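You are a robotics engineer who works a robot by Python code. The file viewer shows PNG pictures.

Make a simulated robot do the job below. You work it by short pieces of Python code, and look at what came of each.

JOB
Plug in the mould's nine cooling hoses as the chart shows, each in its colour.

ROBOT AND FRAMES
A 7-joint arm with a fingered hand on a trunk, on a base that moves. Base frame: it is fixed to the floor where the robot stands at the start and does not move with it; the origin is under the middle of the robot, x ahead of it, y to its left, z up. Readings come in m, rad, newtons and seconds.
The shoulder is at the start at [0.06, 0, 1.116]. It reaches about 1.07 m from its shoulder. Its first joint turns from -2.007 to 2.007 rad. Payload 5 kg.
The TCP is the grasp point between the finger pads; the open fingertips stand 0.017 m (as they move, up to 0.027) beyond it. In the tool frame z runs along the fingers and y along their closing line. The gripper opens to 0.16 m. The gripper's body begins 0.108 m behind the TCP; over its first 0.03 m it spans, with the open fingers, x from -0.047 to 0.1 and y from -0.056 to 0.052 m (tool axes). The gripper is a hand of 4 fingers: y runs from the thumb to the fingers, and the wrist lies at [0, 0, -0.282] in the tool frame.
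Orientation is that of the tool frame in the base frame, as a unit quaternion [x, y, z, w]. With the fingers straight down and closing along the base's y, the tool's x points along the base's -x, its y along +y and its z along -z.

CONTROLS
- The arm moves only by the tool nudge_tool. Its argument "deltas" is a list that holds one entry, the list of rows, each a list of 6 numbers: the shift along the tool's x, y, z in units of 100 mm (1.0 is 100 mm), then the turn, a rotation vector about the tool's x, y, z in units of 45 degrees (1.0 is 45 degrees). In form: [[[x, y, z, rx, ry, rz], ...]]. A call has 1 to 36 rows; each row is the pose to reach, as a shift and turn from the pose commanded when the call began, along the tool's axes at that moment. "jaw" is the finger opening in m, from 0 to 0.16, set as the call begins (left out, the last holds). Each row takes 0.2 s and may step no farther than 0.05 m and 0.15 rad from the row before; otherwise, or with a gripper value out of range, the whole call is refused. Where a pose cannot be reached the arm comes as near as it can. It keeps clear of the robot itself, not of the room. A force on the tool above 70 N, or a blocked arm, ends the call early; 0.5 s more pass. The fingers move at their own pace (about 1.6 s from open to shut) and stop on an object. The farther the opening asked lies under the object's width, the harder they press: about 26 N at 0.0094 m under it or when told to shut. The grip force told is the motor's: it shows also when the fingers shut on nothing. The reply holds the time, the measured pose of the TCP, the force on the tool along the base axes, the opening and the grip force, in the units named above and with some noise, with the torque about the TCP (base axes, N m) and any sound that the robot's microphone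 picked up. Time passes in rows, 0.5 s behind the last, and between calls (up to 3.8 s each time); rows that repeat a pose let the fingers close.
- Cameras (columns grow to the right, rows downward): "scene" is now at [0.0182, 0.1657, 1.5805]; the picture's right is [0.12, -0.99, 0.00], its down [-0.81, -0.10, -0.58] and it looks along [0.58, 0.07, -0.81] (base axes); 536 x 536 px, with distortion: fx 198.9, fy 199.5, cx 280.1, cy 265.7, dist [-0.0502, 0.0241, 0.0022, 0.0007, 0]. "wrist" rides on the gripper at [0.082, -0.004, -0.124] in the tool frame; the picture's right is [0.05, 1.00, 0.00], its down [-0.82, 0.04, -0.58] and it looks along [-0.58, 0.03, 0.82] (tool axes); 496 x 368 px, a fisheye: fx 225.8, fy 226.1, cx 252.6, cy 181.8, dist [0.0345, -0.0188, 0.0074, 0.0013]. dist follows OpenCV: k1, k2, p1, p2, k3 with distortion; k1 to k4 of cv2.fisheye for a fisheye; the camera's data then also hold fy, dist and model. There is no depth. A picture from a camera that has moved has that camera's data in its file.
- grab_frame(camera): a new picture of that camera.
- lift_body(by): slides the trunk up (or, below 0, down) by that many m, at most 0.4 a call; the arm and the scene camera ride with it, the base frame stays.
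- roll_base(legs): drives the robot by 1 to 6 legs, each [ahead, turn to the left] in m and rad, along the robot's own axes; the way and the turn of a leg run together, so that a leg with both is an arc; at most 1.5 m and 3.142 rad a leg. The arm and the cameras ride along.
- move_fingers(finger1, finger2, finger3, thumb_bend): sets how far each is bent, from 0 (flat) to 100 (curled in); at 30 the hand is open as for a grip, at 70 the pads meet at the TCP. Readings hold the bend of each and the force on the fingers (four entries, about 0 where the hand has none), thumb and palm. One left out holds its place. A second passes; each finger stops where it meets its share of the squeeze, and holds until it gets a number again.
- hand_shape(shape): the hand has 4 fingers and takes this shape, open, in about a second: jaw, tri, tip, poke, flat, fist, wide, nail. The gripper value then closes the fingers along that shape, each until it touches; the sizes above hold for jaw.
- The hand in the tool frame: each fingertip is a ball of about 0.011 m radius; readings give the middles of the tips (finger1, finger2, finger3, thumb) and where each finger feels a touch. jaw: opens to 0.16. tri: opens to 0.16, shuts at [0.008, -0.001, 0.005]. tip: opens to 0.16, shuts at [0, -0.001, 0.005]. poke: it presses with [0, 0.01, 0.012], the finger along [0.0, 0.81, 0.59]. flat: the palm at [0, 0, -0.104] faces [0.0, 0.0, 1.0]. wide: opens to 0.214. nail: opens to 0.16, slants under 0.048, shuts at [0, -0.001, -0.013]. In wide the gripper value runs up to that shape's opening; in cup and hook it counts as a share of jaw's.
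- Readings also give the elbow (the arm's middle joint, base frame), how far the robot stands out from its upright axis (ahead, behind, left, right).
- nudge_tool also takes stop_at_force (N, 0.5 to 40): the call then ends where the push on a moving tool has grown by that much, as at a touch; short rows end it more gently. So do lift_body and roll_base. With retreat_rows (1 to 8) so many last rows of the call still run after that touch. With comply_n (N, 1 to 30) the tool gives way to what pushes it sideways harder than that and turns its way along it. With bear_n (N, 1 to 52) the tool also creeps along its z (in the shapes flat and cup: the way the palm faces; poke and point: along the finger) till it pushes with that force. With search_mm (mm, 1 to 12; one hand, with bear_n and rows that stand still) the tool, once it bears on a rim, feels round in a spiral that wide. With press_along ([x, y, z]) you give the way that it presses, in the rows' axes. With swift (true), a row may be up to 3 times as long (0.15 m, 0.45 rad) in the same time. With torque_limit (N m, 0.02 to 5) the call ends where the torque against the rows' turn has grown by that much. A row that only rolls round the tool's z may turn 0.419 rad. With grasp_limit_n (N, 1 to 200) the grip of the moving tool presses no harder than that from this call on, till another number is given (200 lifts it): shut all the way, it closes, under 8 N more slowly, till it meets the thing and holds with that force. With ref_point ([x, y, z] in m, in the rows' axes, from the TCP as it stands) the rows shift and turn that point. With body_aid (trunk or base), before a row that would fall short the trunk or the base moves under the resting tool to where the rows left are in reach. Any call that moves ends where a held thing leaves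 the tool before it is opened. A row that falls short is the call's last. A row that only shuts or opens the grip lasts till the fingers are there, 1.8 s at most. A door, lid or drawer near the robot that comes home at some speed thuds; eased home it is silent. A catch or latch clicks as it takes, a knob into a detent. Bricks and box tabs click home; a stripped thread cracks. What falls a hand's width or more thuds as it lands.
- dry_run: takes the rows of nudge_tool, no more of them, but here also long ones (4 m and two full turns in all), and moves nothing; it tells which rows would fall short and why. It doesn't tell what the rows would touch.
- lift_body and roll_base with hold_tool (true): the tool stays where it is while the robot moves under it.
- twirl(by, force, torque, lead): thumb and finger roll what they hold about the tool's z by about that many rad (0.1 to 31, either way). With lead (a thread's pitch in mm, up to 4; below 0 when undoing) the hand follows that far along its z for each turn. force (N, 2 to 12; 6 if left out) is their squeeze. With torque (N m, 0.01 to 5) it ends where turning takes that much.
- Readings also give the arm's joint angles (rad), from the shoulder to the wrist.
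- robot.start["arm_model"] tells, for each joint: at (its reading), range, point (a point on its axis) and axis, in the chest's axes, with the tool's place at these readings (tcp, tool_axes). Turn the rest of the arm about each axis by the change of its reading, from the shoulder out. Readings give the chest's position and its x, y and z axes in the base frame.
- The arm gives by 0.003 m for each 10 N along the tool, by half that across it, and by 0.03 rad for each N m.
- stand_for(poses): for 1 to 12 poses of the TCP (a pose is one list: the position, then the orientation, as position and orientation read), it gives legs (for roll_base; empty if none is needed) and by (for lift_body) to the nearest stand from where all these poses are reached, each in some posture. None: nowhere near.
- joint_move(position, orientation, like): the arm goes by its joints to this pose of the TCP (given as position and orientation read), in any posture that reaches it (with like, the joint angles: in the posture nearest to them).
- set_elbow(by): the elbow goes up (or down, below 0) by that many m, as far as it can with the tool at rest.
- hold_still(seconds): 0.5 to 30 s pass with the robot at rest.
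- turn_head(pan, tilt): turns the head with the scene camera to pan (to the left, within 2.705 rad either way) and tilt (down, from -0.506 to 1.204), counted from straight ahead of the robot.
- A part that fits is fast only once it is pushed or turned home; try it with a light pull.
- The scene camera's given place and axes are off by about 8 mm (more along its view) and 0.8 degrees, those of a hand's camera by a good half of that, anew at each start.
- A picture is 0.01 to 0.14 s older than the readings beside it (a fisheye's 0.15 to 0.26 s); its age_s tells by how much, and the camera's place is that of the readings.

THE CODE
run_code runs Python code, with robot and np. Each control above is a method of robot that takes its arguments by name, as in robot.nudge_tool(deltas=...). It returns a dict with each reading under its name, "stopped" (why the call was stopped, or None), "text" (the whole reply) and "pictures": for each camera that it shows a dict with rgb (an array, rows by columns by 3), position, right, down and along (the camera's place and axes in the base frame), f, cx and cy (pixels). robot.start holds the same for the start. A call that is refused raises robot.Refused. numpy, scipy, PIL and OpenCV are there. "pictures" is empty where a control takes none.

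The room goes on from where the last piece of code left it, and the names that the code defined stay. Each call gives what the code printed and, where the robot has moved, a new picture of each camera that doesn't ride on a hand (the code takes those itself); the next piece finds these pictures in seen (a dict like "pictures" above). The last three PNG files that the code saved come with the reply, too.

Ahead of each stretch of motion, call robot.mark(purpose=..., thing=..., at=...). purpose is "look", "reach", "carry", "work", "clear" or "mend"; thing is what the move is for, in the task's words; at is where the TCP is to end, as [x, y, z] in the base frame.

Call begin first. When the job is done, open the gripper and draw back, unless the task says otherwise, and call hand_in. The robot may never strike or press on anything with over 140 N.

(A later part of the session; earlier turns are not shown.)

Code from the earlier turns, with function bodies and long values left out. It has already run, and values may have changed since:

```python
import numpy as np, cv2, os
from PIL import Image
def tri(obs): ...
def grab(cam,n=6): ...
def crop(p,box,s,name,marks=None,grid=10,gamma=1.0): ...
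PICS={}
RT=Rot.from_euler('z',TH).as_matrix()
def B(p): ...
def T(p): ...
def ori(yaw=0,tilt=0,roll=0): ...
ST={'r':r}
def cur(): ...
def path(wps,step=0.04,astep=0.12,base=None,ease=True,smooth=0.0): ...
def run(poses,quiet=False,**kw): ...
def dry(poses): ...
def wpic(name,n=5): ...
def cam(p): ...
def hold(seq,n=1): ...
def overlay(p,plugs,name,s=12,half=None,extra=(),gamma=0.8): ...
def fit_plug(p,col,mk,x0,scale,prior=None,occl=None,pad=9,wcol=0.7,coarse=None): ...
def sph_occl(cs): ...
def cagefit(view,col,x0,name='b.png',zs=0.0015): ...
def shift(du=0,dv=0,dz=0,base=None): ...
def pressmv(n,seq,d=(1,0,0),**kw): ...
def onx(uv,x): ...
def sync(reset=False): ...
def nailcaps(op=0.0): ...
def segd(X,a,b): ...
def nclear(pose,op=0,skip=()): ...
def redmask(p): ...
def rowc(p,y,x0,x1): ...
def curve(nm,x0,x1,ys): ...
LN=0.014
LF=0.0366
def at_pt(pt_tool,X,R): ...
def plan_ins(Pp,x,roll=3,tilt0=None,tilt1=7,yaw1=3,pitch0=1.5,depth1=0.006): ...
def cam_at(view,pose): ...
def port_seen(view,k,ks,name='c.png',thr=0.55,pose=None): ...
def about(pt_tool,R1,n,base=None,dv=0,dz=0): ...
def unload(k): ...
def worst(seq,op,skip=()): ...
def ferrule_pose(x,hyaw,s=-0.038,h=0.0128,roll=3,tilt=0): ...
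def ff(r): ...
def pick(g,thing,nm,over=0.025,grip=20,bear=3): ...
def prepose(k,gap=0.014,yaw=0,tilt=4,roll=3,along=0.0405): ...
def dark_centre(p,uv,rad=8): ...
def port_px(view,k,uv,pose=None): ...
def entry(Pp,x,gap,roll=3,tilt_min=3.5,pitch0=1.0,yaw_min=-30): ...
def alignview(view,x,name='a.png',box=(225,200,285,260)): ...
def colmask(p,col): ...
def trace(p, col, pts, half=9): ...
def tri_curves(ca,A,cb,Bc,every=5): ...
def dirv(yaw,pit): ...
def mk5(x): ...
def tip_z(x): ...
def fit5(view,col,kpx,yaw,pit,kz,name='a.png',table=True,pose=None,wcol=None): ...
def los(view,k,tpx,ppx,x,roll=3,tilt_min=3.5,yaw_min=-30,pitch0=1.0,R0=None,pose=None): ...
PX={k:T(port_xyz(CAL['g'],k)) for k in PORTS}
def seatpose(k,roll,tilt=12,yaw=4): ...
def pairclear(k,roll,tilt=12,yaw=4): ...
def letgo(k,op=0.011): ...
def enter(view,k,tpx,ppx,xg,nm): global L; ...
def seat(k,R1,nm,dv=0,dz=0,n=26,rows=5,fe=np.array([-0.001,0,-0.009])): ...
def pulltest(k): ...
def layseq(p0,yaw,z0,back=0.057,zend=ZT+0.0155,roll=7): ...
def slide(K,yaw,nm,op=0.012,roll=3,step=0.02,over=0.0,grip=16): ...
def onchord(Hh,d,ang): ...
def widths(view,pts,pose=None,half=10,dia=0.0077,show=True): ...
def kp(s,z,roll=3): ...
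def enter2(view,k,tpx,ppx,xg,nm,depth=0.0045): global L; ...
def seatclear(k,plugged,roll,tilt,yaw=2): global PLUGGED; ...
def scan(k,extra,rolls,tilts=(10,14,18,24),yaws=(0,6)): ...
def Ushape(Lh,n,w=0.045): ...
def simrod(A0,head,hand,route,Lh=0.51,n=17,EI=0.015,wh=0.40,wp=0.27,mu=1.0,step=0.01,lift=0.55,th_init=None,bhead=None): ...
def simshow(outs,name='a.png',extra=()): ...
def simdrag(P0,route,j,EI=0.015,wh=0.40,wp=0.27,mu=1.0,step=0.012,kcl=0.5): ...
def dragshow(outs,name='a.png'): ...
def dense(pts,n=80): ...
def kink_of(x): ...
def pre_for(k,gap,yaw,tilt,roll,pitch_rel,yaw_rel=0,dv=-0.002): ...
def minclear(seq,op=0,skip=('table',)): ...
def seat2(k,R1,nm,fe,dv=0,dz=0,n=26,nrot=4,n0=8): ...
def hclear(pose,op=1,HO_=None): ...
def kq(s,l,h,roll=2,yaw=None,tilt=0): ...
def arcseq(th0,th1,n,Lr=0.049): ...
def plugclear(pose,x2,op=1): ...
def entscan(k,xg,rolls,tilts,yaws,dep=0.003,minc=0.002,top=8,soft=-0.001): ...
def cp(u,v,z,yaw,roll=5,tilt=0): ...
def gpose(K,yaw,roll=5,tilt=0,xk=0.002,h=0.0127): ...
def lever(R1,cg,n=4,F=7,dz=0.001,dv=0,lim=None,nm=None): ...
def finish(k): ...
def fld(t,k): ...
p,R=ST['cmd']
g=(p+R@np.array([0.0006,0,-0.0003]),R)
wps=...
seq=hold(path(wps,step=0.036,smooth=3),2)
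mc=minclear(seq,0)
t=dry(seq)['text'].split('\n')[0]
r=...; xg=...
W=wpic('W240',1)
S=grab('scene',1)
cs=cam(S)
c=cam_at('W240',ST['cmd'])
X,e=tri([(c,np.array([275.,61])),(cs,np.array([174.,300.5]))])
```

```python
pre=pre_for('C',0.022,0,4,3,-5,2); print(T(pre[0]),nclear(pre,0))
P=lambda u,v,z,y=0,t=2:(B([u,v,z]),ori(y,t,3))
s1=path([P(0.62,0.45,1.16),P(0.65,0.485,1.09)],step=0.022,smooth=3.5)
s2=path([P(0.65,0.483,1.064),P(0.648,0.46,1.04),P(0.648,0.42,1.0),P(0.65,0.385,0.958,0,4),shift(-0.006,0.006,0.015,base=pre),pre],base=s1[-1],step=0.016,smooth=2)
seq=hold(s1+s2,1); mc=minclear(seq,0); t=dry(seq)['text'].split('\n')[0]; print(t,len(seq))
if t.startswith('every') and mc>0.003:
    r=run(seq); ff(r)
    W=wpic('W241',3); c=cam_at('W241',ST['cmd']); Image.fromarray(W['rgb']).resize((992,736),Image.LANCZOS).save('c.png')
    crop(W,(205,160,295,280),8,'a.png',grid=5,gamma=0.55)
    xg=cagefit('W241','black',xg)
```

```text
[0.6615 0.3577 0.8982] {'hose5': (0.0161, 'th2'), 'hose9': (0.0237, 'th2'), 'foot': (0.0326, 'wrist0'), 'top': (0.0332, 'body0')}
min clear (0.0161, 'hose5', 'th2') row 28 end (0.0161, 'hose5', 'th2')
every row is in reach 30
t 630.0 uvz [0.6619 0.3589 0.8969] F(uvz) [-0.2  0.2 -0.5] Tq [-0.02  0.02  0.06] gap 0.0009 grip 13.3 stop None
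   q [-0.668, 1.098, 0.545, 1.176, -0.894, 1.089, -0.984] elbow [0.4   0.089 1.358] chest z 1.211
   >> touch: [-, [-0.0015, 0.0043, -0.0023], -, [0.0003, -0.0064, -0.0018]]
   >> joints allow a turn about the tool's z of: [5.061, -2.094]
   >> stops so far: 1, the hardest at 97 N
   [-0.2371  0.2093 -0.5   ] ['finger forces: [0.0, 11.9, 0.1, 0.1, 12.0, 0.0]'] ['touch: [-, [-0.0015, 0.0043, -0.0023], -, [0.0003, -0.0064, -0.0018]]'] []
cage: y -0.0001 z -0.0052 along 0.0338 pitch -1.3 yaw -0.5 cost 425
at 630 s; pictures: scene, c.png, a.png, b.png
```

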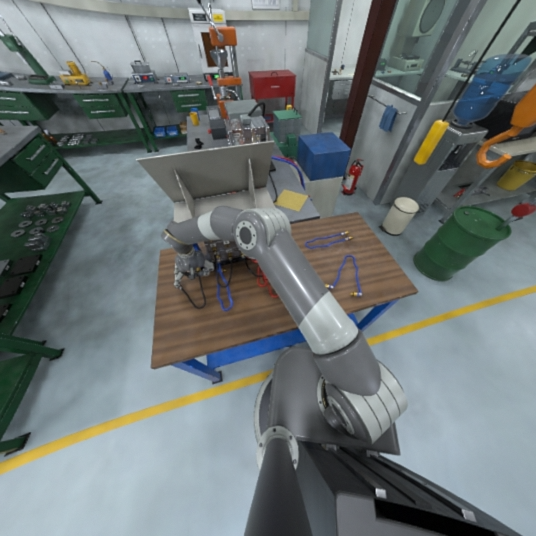

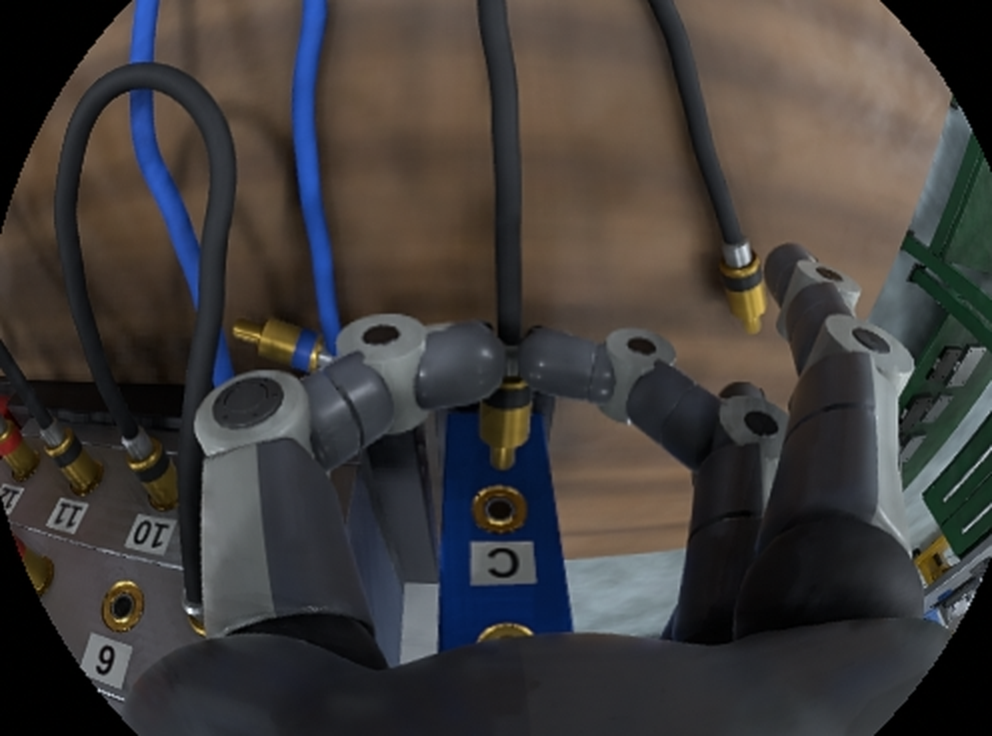

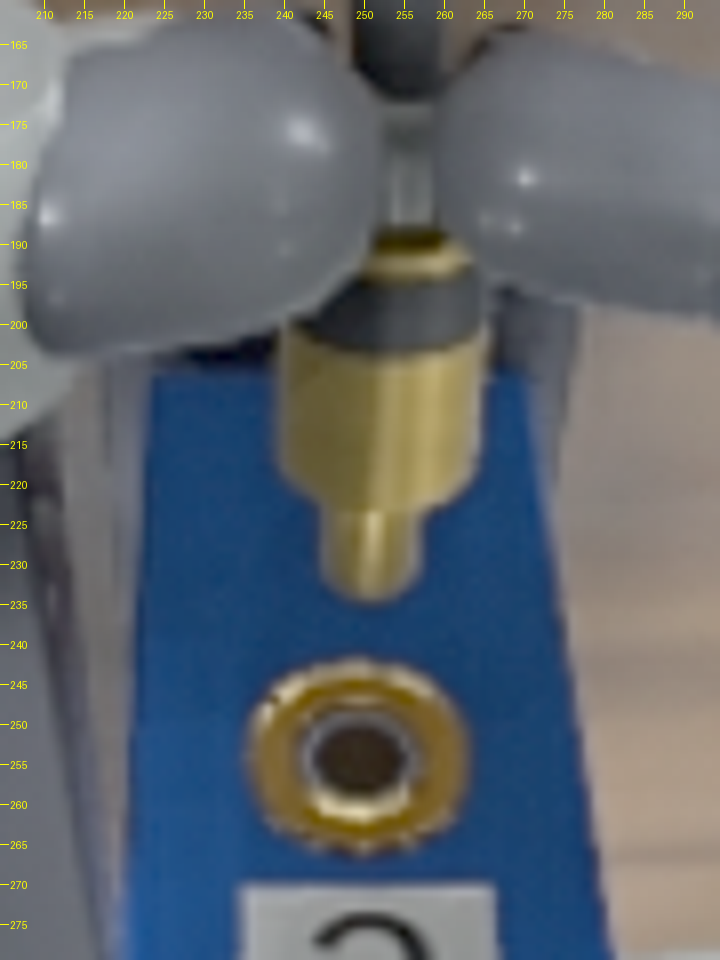

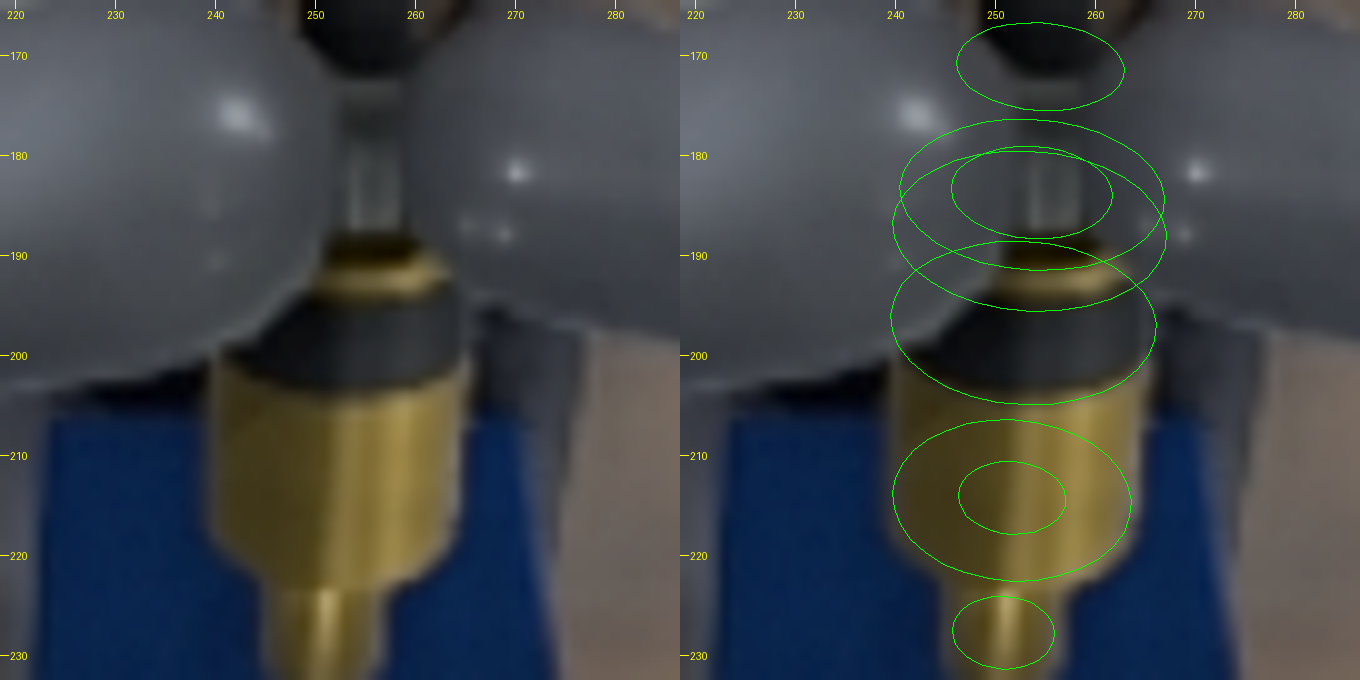

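```python
xg=np.array([-0.0001,-0.0048,0.0338,-3.5,-0.5])
R0=ori(0.5,3.0,3)
L=los('W241','C',(250.8,231.3),(249.0,254.2),xg,R0=R0); print(RT.T@R0@L['a'])
g=L['at'](-0.005); print(nclear(g,0),nclear(L['at'](0.0006,0.007),0))
r=run(hold(path([shift(-0.008,0,0.002,base=g),g],step=0.012),1),stop_at_force=6); ff(r)
W=wpic('W242',3); crop(W,(215,190,295,260),10,'a.png',grid=5,gamma=0.55)
```

```text
port [0.7337 0.3557 0.9159] tip now [0.7096 0.3566 0.9106] ray [ 0.78  0.07 -0.63]
[ 0.9936 -0.006   0.1126]
{'top': (0.0092, 'body0'), 'foot': (0.0093, 'wrist0'), 'hose5': (0.0116, 'th2'), 'blue': (0.0122, 'body0')} {'foot': (-0.0031, 'wrist0'), 'blue': (-0.0004, 'body0'), 'top': (0.0024, 'wrist0'), 'chart': (0.0079, 'wrist0')}
t 631.4 uvz [0.6813 0.3563 0.9071] F(uvz) [-0.1  0.  -0.6] Tq [-0.02  0.04 -0.02] gap 0.0009 grip 13.9 stop None
   q [-0.667, 1.129, 0.55, 1.075, -0.888, 1.171, -1.08] elbow [0.403 0.094 1.347] chest z 1.211
   >> touch: [-, [-0.0025, 0.004, -0.002], -, [0.0006, -0.0071, -0.0019]]
   >> joints allow a turn about the tool's z of: [5.061, -1.92]
   >> stops so far: 1, the hardest at 97 N
   [-0.0921  0.0391 -0.6   ] ['finger forces: [0.0, 11.9, 0.0, 0.0, 12.2, 0.0]'] ['touch: [-, [-0.0025, 0.004, -0.002], -, [0.0006, -0.0071, -0.0019]]'] []
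at 631 s; pictures: scene, a.png
```

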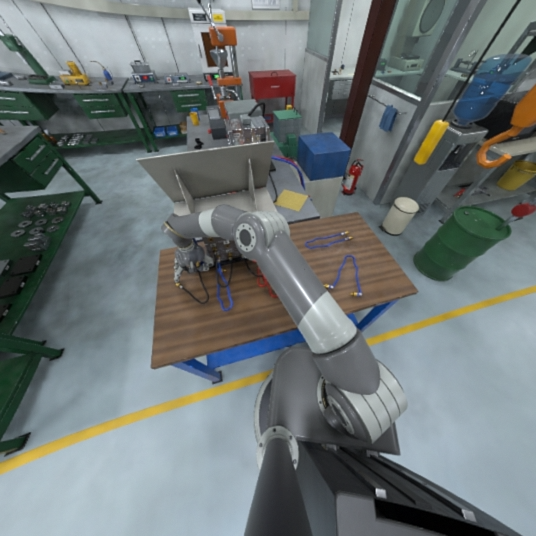

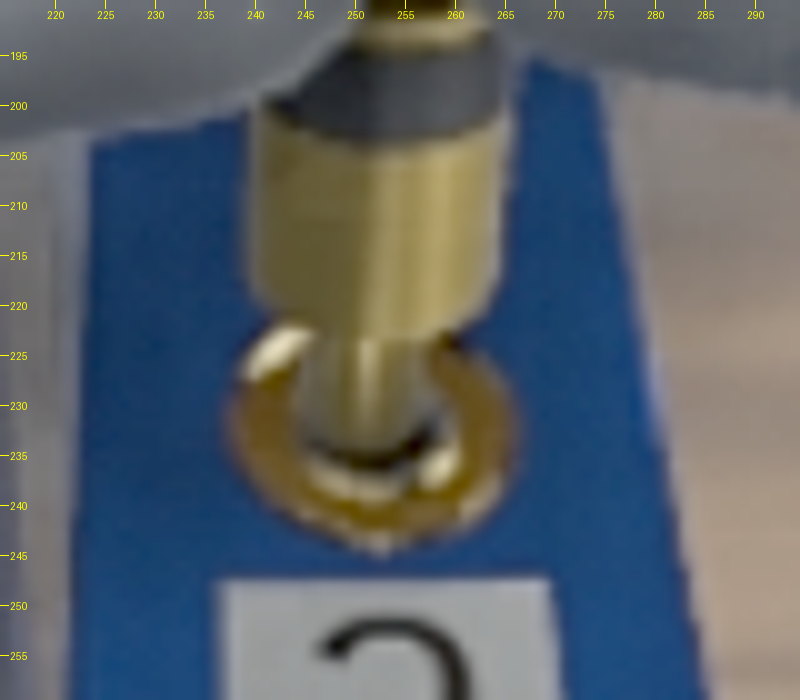

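```python
robot.mark(purpose='carry',thing='last black hose, one plug rested in the mouth of C',at=[float(q) for q in B(PX['C']+[-0.042,0,-0.005])])
L=los('W242','C',(250.7,231.2),(251.7,231.5),xg,R0=ori(0.5,4,3))
seq=[L['at'](s) for s in (-0.003,-0.001,0.0003)]+[L['at'](0.0004,d) for d in (0.002,0.0038)]
print(nclear(seq[-1],0))
r=run(seq,stop_at_force=4); ff(r); print('tip',T(cur()[0]+cur()[1]@L['nt'])-L['Pp'])
cg=np.array([0,-0.0003,-0.0035])
r=lever(ori(0.5,5.5,3),cg,n=4,F=3.5,dz=0.0005)
W=wpic('W243',3); crop(W,(205,160,295,270),8,'a.png',grid=5,gamma=0.55)
```

```text
port [0.7337 0.3564 0.9161] tip now [0.7287 0.3552 0.9199] ray [ 0.79  0.06 -0.61]
{'foot': (0.0038, 'wrist0'), 'blue': (0.005, 'body0'), 'top': (0.0075, 'body0'), 'mould': (0.0127, 'body0')}
   (ended 0.0046 m, 0.003 rad off the last row)
t 633.1 uvz [0.686  0.3598 0.9029] F(uvz) [-2.6 -0.5 -1. ] Tq [ 0.01 -0.01  0.  ] gap 0.0008 grip 14.7 stop stopped in row 5: the force on the tool changed by as much as was asked; the commanded pose now lies on the row's line, as far along as the tool got
   q [-0.681, 1.147, 0.539, 1.049, -0.895, 1.168, -1.079] elbow [0.402 0.096 1.338] chest z 1.211
   >> touch: [-, [-0.0003, 0.0044, -0.002], -, [-0.0009, -0.0074, -0.0029]]
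   >> joints allow a turn about the tool's z of: [4.887, -1.92]
   >> stops so far: 1, the hardest at 97 N
   >> stopped in row 5: the force on the tool changed by as much as was asked; the commanded pose now lies on the row's line, as far along as the tool got
   [-2.6112 -0.5211 -1.    ] ['finger forces: [0.0, 12.0, 0.0, 0.1, 13.0, 0.1]'] ['touch: [-, [-0.0003, 0.0044, -0.002], -, [-0.0009, -0.0074, -0.0029]]'] []
tip [ 0.0003  0.0025 -0.0008]
cage off [-0.048   0.0029 -0.0098]
{'top': (-0.0022, 'body0'), 'blue': (0.0006, 'body0'), 'foot': (0.0006, 'wrist0'), 'mould': (0.0092, 'body0')}
   (ended 0.0029 m, 0.005 rad off the last row)
t 634.4 uvz [0.6882 0.3552 0.912 ] F(uvz) [-3.4  1.7 -2. ] Tq [-0.02  0.02  0.03] gap 0.0005 grip 13.7 stop None
   q [-0.672, 1.114, 0.538, 1.091, -0.897, 1.136, -1.054] elbow [0.397 0.092 1.352] chest z 1.211
   >> touch: [-, [-0.0047, 0.0037, -0.0023], -, [-0.0031, -0.0059, -0.0018]]
   >> joints allow a turn about the tool's z of: [5.061, -1.92]
   >> stops so far: 1, the hardest at 97 N
   [-3.4198  1.6689 -2.    ] ['finger forces: [0.0, 13.6, 0.1, 0.0, 13.2, 0.0]'] ['touch: [-, [-0.0047, 0.0037, -0.0023], -, [-0.0031, -0.0059, -0.0018]]'] []
tcp [-0.0455 -0.0012 -0.0041] cage [-0.0459 -0.0017 -0.0007]
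at 635 s; pictures: scene, a.png
```

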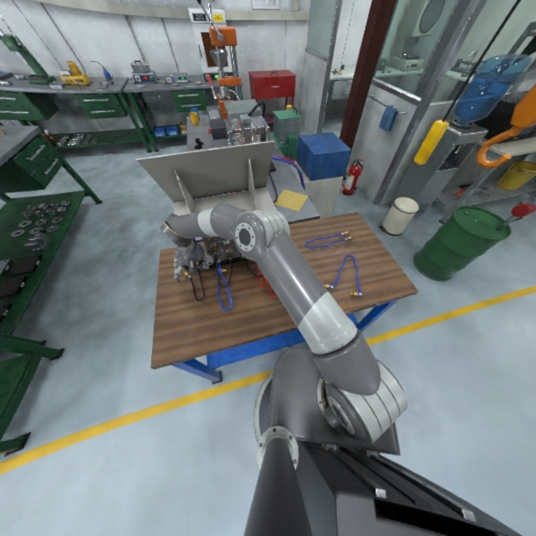

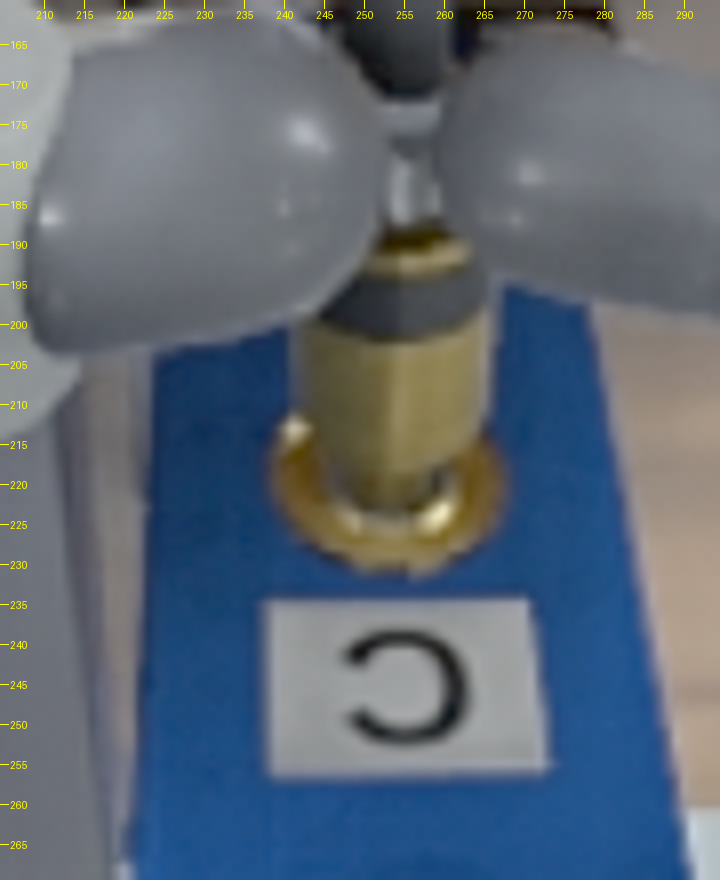

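```python
r=pressmv(5,[shift(0,0.001,0.0003),shift(0,0.002,0.0006),shift(0,0.002,0.0006),shift(0,0.002,0.0006)],d=(1,0,0)); ff(r)
print('cage',T(cur()[0]+cur()[1]@cg)-L['Pp'])
W=wpic('W244',3); crop(W,(205,160,295,270),8,'a.png',grid=5,gamma=0.55)
```

```text
(ended 0.0024 m, 0.004 rad off the last row)
t 635.9 uvz [0.6883 0.3579 0.9103] F(uvz) [-4.5 -0.9 -2.3] Tq [-0.02  0.08 -0.05] gap 0.0005 grip 13.8 stop None
   q [-0.675, 1.117, 0.536, 1.08, -0.897, 1.145, -1.056] elbow [0.403 0.095 1.348] chest z 1.211
   >> touch: [-, [-0.0027, 0.0039, -0.0015], -, [-0.005, -0.0072, -0.002]]
   >> joints allow a turn about the tool's z of: [5.061, -1.92]
   >> stops so far: 1, the hardest at 97 N
   [-4.2628 -1.341  -2.1   ] ['finger forces: [0.0, 12.4, 0.1, 0.1, 14.3, 0.0]'] ['touch: [-, [-0.0027, 0.0039, -0.0015], -, [-0.005, -0.0072, -0.002]]'] []
cage [-0.0458  0.001  -0.0024]
at 636 s; pictures: scene, a.png
```

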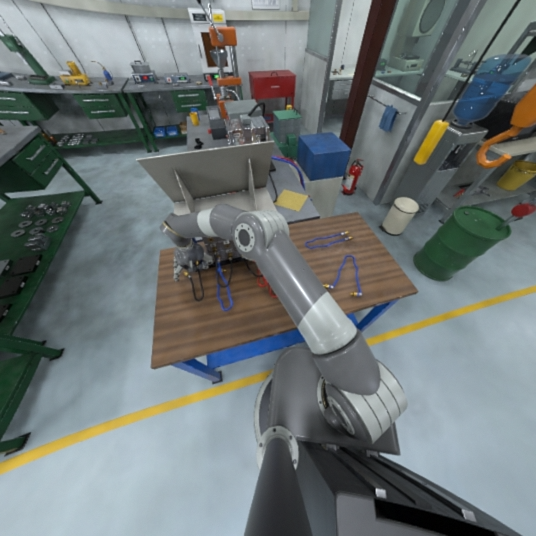

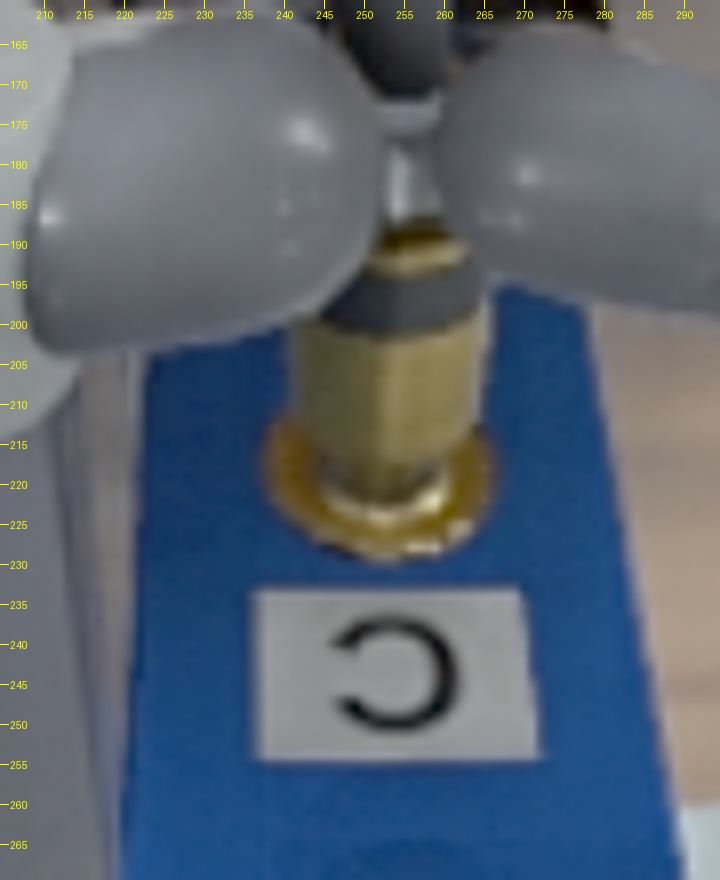

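```python
r=pressmv(6,[shift(0,-0.0004,0.0015),shift(0,-0.0008,0.003),shift(0,-0.001,0.004),shift(0,-0.001,0.004)],d=(1,0,0),grasp_limit_n=6); ff(r)
print('cage',T(cur()[0]+cur()[1]@cg)-L['Pp'])
W=wpic('W245',3); crop(W,(205,160,295,270),8,'a.png',grid=5,gamma=0.55)
```

```text
(ended 0.0039 m, 0.002 rad off the last row)
t 637.0 uvz [0.6903 0.3577 0.9175] F(uvz) [-5.1  0.2 -1.3] Tq [ 0.04  0.03 -0.04] gap 0.0013 grip 5.9 stop None
   q [-0.675, 1.114, 0.536, 1.073, -0.895, 1.155, -1.066] elbow [0.397 0.094 1.35 ] chest z 1.211
   >> touch: [-, [-0.0047, 0.0044, -0.0016], -, [-0.0041, -0.007, -0.0021]]
   >> joints allow a turn about the tool's z of: [5.061, -1.92]
   >> stops so far: 1, the hardest at 97 N
   [-5.1217  0.2186 -1.3   ] ['finger forces: [0.0, 6.7, 0.0, 0.0, 12.3, 0.0]'] ['touch: [-, [-0.0047, 0.0044, -0.0016], -, [-0.0041, -0.007, -0.0021]]'] []
cage [-0.0437  0.0008  0.0048]
at 637 s; pictures: scene, a.png
```

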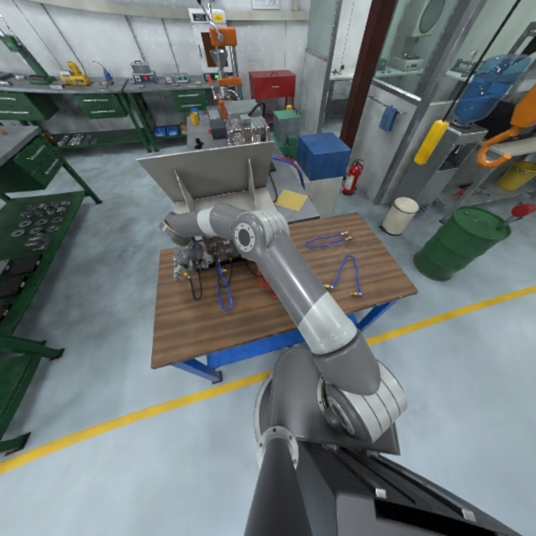

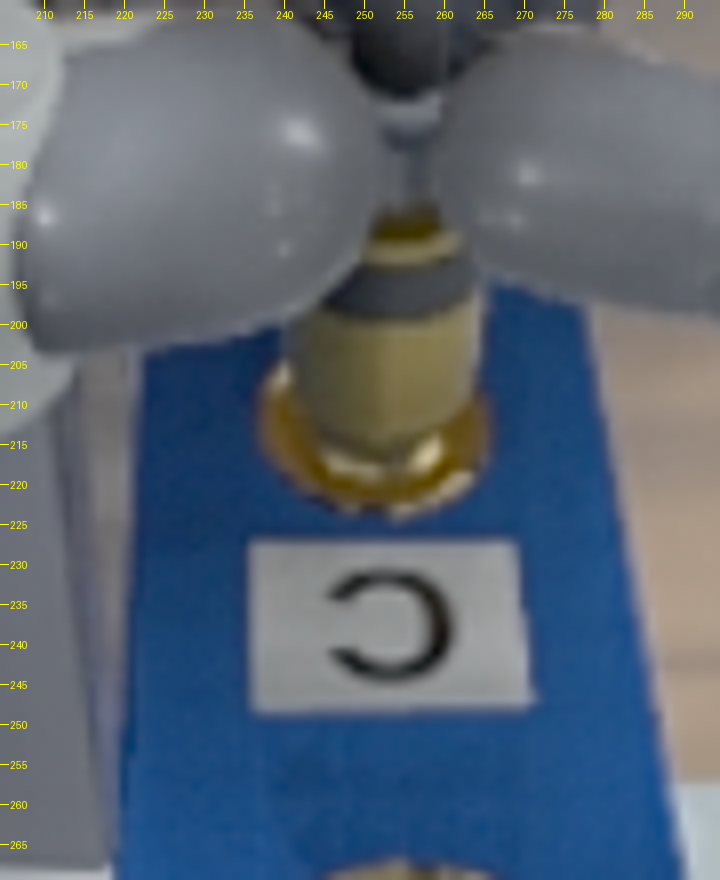

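```python
def depthfit(view,k,ppx,col,s0=0.009,name='b.png'):
    pz=PICS[view]['tool']; c=cam_at(view,pz); Pp=port_px(view,k,ppx,pz)
    t=np.array(PICS[view]['tips'])@pz[1].T+pz[0]; oc=sph_occl([(t[1],0.0098),(t[3],0.0128)])
    mk=lambda x:(B(Pp)-x[0]*dirv(x[1],x[2]),dirv(x[1],x[2]))
    x,f=fit_plug(c,col,mk,[s0,0,0],[.002,3,3],occl=oc,pad=4,wcol=0.0 if col=='black' else 0.7); overlay(c,[mk(x)],name,half=34,gamma=0.6)
    print('port',Pp,'body front %.4f before the ring, nose depth %.4f, yaw %.1f pitch %.1f cost %.0f'%(x[0],LN-x[0],x[1],x[2],f),'kink in tool',pz[1].T@(mk(x)[0]-LF*mk(x)[1]-pz[0])); return x
depthfit('W245','C',(251.3,211.8),'black')
depthfit('W244','C',(251.8,217.8),'black',name='c.png')
depthfit('W200','4',(247.3,206.8),'red',s0=0.002,name='a.png')
```

```text
port [0.7337 0.3578 0.915 ] body front 0.0028 before the ring, nose depth 0.0112, yaw 4.8 pitch 2.4 cost 110 kink in tool [-0.0038 -0.0034  0.0043]
port [0.7337 0.3583 0.9123] body front 0.0051 before the ring, nose depth 0.0089, yaw -3.4 pitch 8.8 cost 128 kink in tool [-0.0039  0.0025  0.0049]
port [0.7327 0.0835 1.0342] body front -0.0002 before the ring, nose depth 0.0142, yaw 0.4 pitch 1.7 cost 109 kink in tool [-0.0005 -0.0005 -0.0008]
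at 637 s; pictures: b.png, c.png, a.png
```

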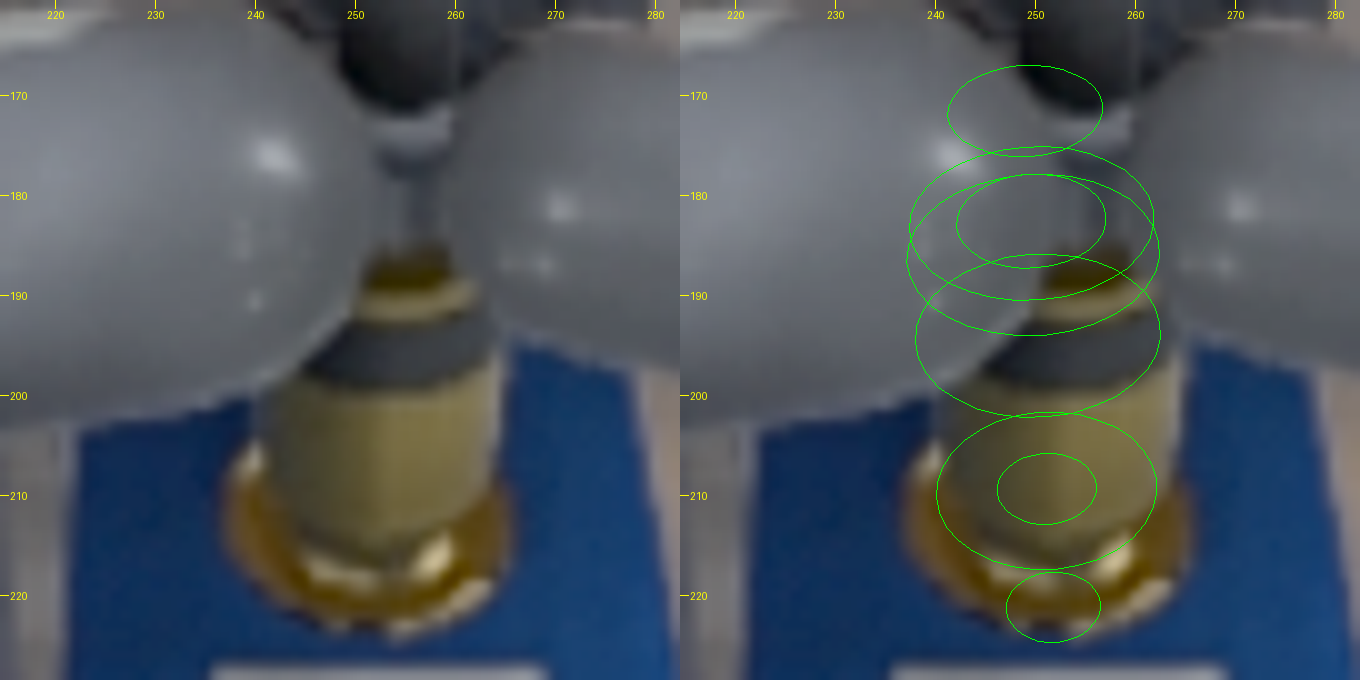

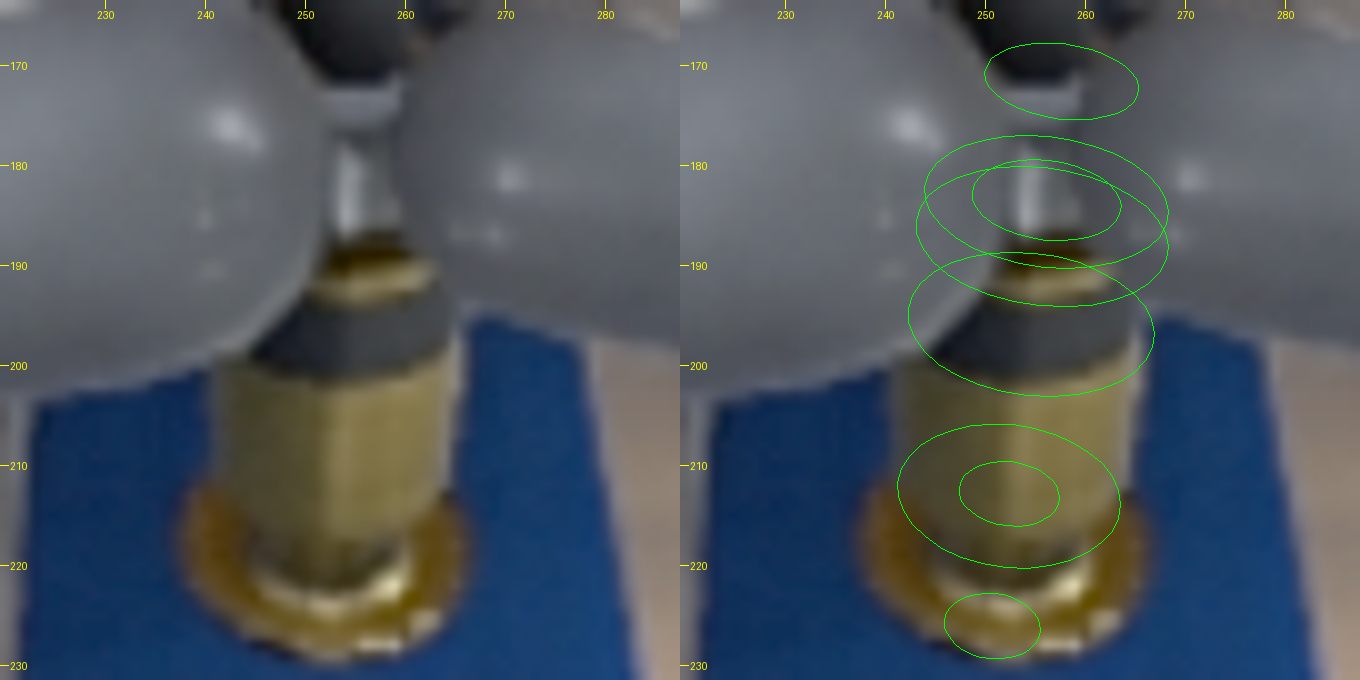

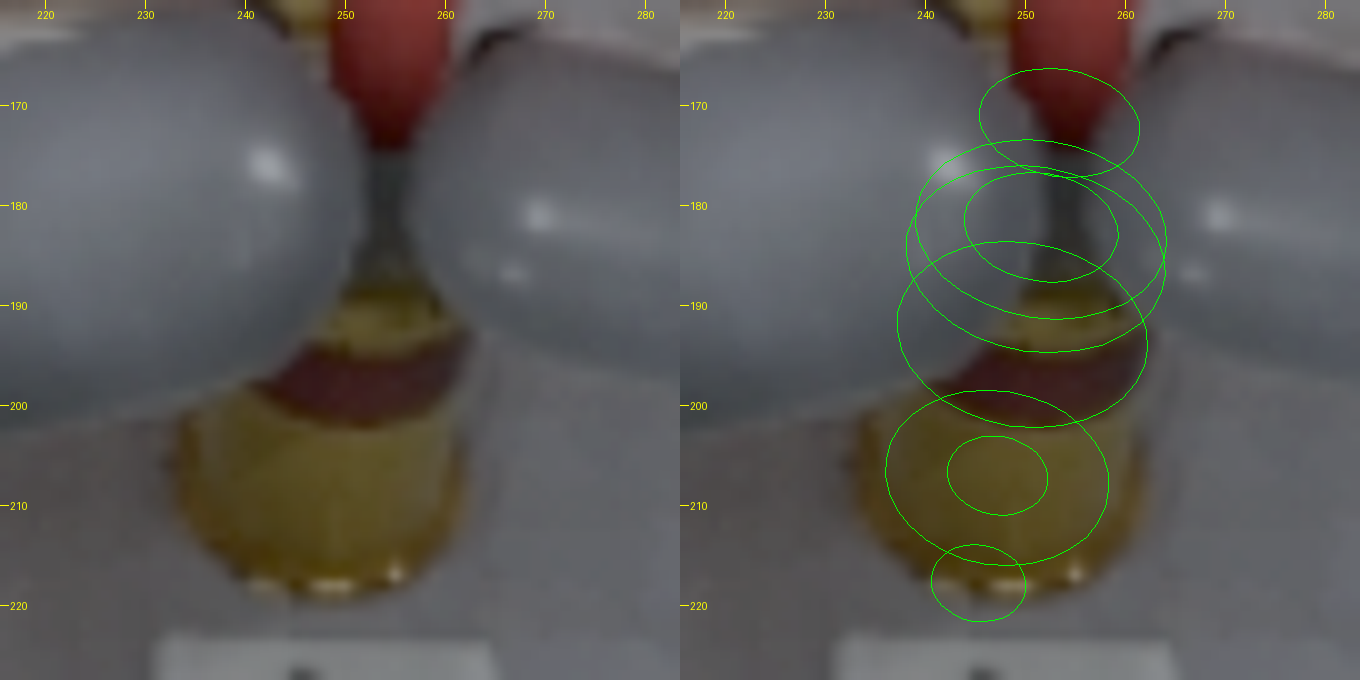

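```python
r=pressmv(7,[shift(0,0,-0.0008),shift(0,0,-0.0018),shift(0,0,-0.0018)],d=(1,0,0)); ff(r)
print('cage',T(cur()[0]+cur()[1]@cg)-L['Pp'])
W=wpic('W246',3); crop(W,(205,160,295,270),8,'a.png',grid=5,gamma=0.55)
```

```text
(ended 0.0014 m, 0.002 rad off the last row)
t 638.1 uvz [0.6916 0.3574 0.9152] F(uvz) [-4.   0.2 -1.6] Tq [ 0.02  0.05 -0.02] gap 0.002 grip 6.4 stop None
   q [-0.677, 1.119, 0.536, 1.066, -0.897, 1.155, -1.07] elbow [0.397 0.094 1.35 ] chest z 1.211
   >> touch: [-, [-0.0036, 0.0043, -0.0022], -, [-0.0042, -0.0072, -0.0015]]
   >> joints allow a turn about the tool's z of: [5.061, -1.92]
   >> stops so far: 1, the hardest at 97 N
   [-4.0449  0.1961 -1.6   ] ['finger forces: [0.1, 6.1, 0.0, 0.1, 9.9, 0.0]'] ['touch: [-, [-0.0036, 0.0043, -0.0022], -, [-0.0042, -0.0072, -0.0015]]'] []
cage [-0.0425  0.0005  0.0025]
at 638 s; pictures: scene, a.png
```

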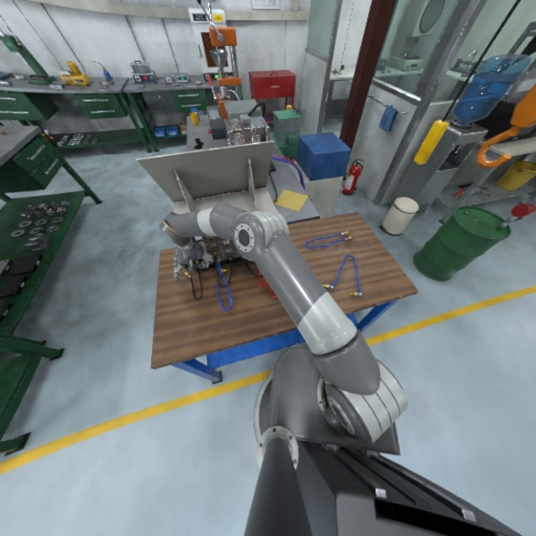

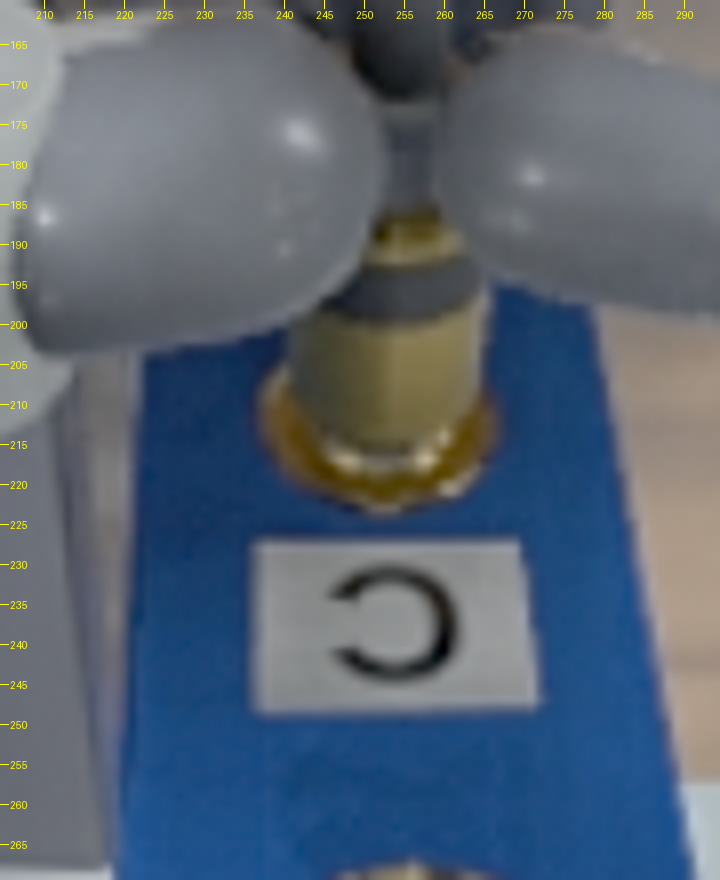

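```python
ST['cmd']=cur()
g=shift(-0.0018,0,-0.001); g2=shift(-0.002,0,-0.005)
r=run([g,g,g,shift(-0.002,0,-0.003),g2],jaw=0.0055); ff(r)
W=wpic('W247',3); crop(W,(205,160,295,270),8,'a.png',grid=5,gamma=0.55)
```

```text
t 639.9 uvz [0.692  0.3562 0.91  ] F(uvz) [-0.3  0.7 -0.2] Tq [-0.01  0.01  0.02] gap 0.006 grip 0.1 stop None
   q [-0.675, 1.121, 0.534, 1.075, -0.897, 1.141, -1.061] elbow [0.398 0.096 1.349] chest z 1.211
   >> joints allow a turn about the tool's z of: [5.061, -1.92]
   >> stops so far: 1, the hardest at 97 N
   [-0.2649  0.6556 -0.2   ] ['finger forces: [0.0, 0.0, 0.0, 0.1, 0.0, 0.0]'] [] []
at 640 s; pictures: scene, a.png
```

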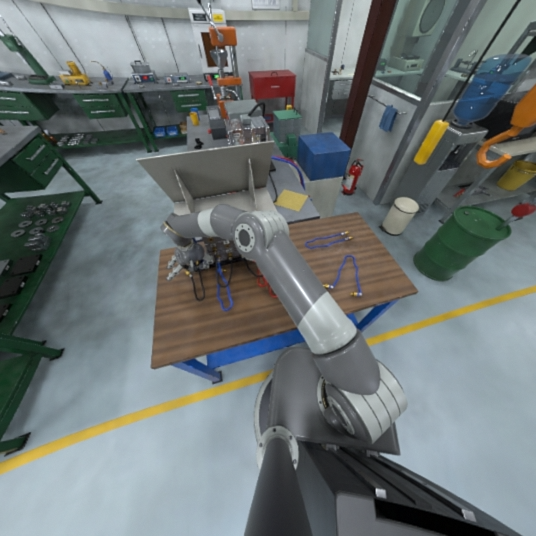

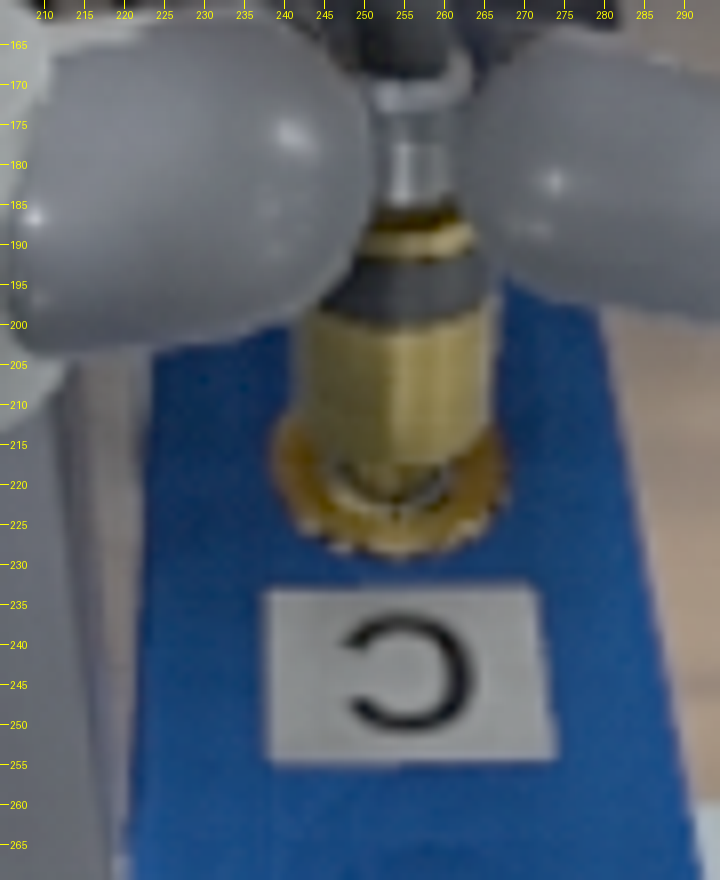

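```python
g=ST['cmd']
r=run([shift(0,0,-0.001),shift(0,0,-0.002),shift(0,0,-0.002)],jaw=0.014); ff(r)
W=wpic('W248',3); crop(W,(205,150,295,260),8,'a.png',grid=5,gamma=0.55)
Image.fromarray(W['rgb']).resize((992,736),Image.LANCZOS).save('c.png')
```

```text
t 640.6 uvz [0.6906 0.3561 0.9087] F(uvz) [-0.6 -0.2  0.5] Tq [ 0.01 -0.01  0.02] gap 0.012 grip 0.0 stop None
   q [-0.677, 1.124, 0.532, 1.073, -0.897, 1.14, -1.059] elbow [0.399 0.093 1.348] chest z 1.211
   >> joints allow a turn about the tool's z of: [5.061, -1.92]
   >> stops so far: 1, the hardest at 97 N
   [-0.6165 -0.1728  0.5   ] ['finger forces: [0.0, 0.1, 0.0, 0.1, 0.1, 0.0]'] [] []
at 641 s; pictures: scene, a.png, c.png
```

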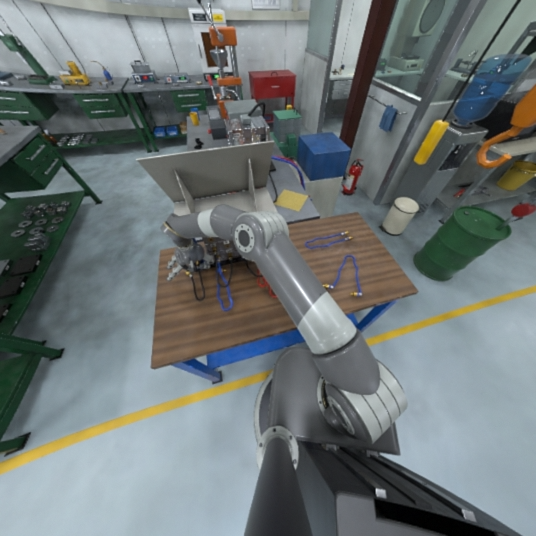

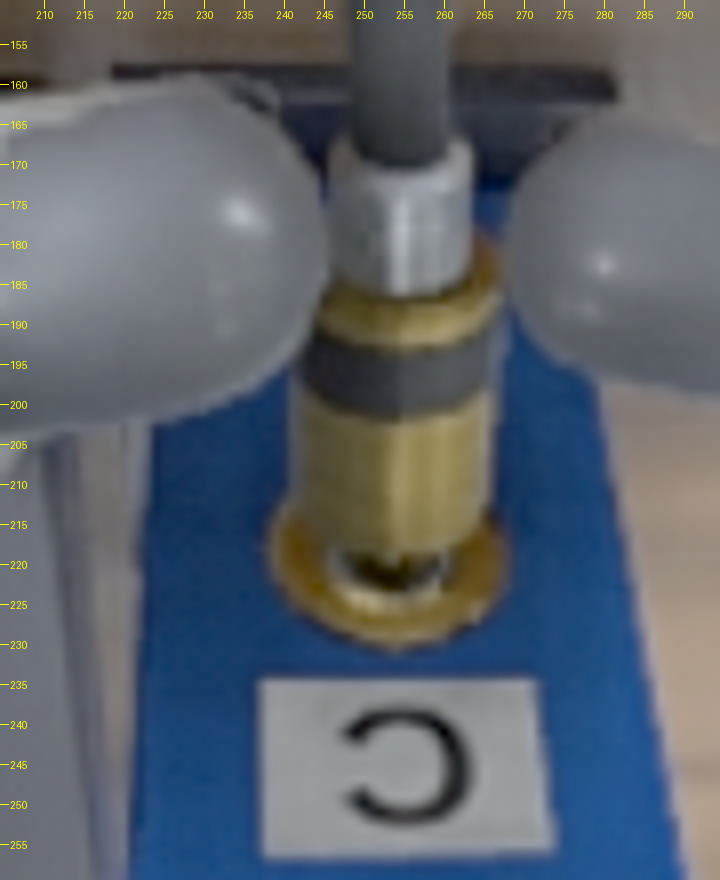

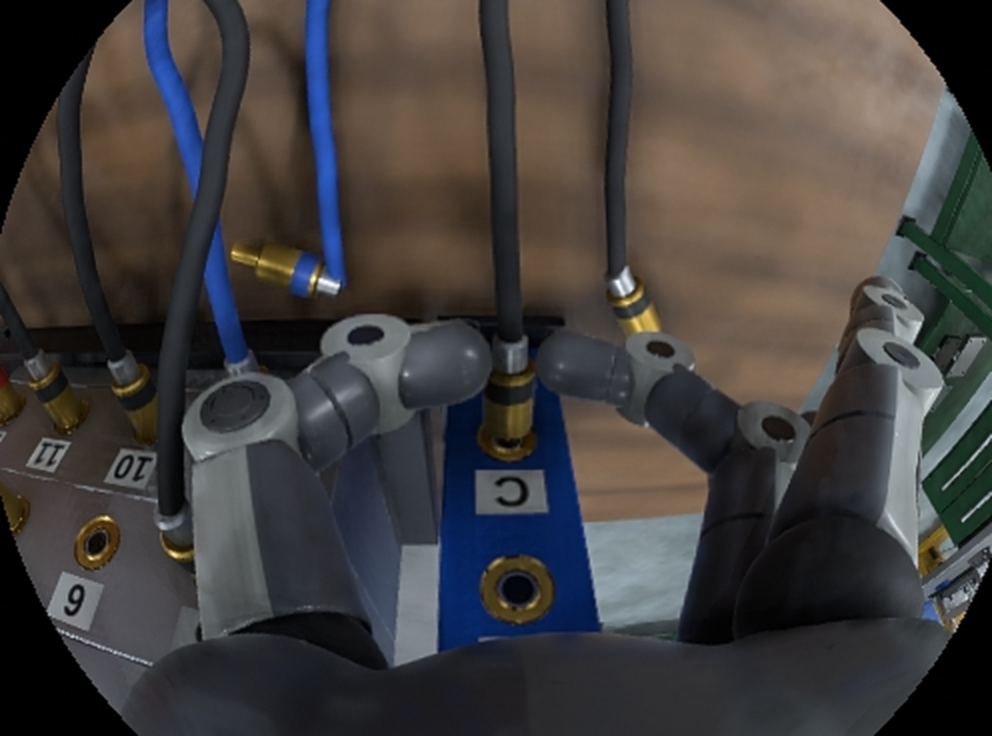

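```python
PARK=cur()
robot.mark(purpose='mend',thing='last black hose, lay the second plug pointing outward',at=[float(q) for q in B([0.60,0.52,1.08])])
g=shift(-0.0022,0.0003,-0.0005)
r=run([g,g],jaw=0,grasp_limit_n=14); ff(r)
r=run([shift(-0.003,0,0),shift(-0.008,0,0),shift(-0.016,0,0.001),shift(-0.026,0.002,0.006)],stop_at_force=7); ff(r)
W=wpic('W249',3); crop(W,(205,150,295,260),8,'a.png',grid=5,gamma=0.55)
xg=cagefit('W249','black',[0,-0.005,0.034,0,0])
```

```text
t 641.5 uvz [0.6883 0.3564 0.907 ] F(uvz) [-0.2  0.1  0.1] Tq [0.02 0.04 0.01] gap 0.0037 grip 13.8 stop None
   q [-0.675, 1.121, 0.532, 1.086, -0.897, 1.133, -1.052] elbow [0.399 0.093 1.349] chest z 1.211
   >> touch: [-, [-0.0053, 0.0052, -0.0019], -, [-0.0031, -0.0068, -0.0024]]
   >> joints allow a turn about the tool's z of: [5.061, -1.92]
   >> stops so far: 1, the hardest at 97 N
   [-0.1841  0.0781  0.1   ] ['finger forces: [0.0, 4.8, 0.0, 0.0, 4.5, 0.0]'] ['touch: [-, [-0.0053, 0.0052, -0.0019], -, [-0.0031, -0.0068, -0.0024]]'] []
t 643.1 uvz [0.6614 0.3584 0.9141] F(uvz) [ 0.3  0.3 -0.2] Tq [0.   0.01 0.  ] gap 0.0027 grip 14.4 stop None
   q [-0.668, 1.056, 0.538, 1.208, -0.888, 1.075, -0.976] elbow [0.391 0.089 1.37 ] chest z 1.211
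   >> touch: [-, [-0.005, 0.0053, -0.0018], -, [-0.0035, -0.0061, -0.0027]]
   >> joints allow a turn about the tool's z of: [5.061, -2.094]
   >> stops so far: 1, the hardest at 97 N
   [ 0.3404  0.2901 -0.2   ] ['finger forces: [0.0, 11.6, 0.1, 0.0, 11.9, 0.0]'] ['touch: [-, [-0.005, 0.0053, -0.0018], -, [-0.0035, -0.0061, -0.0027]]'] []
cage: y 0.0001 z -0.0055 along 0.0359 pitch 2.6 yaw 1.1 cost 335
at 643 s; pictures: scene, a.png, b.png
```

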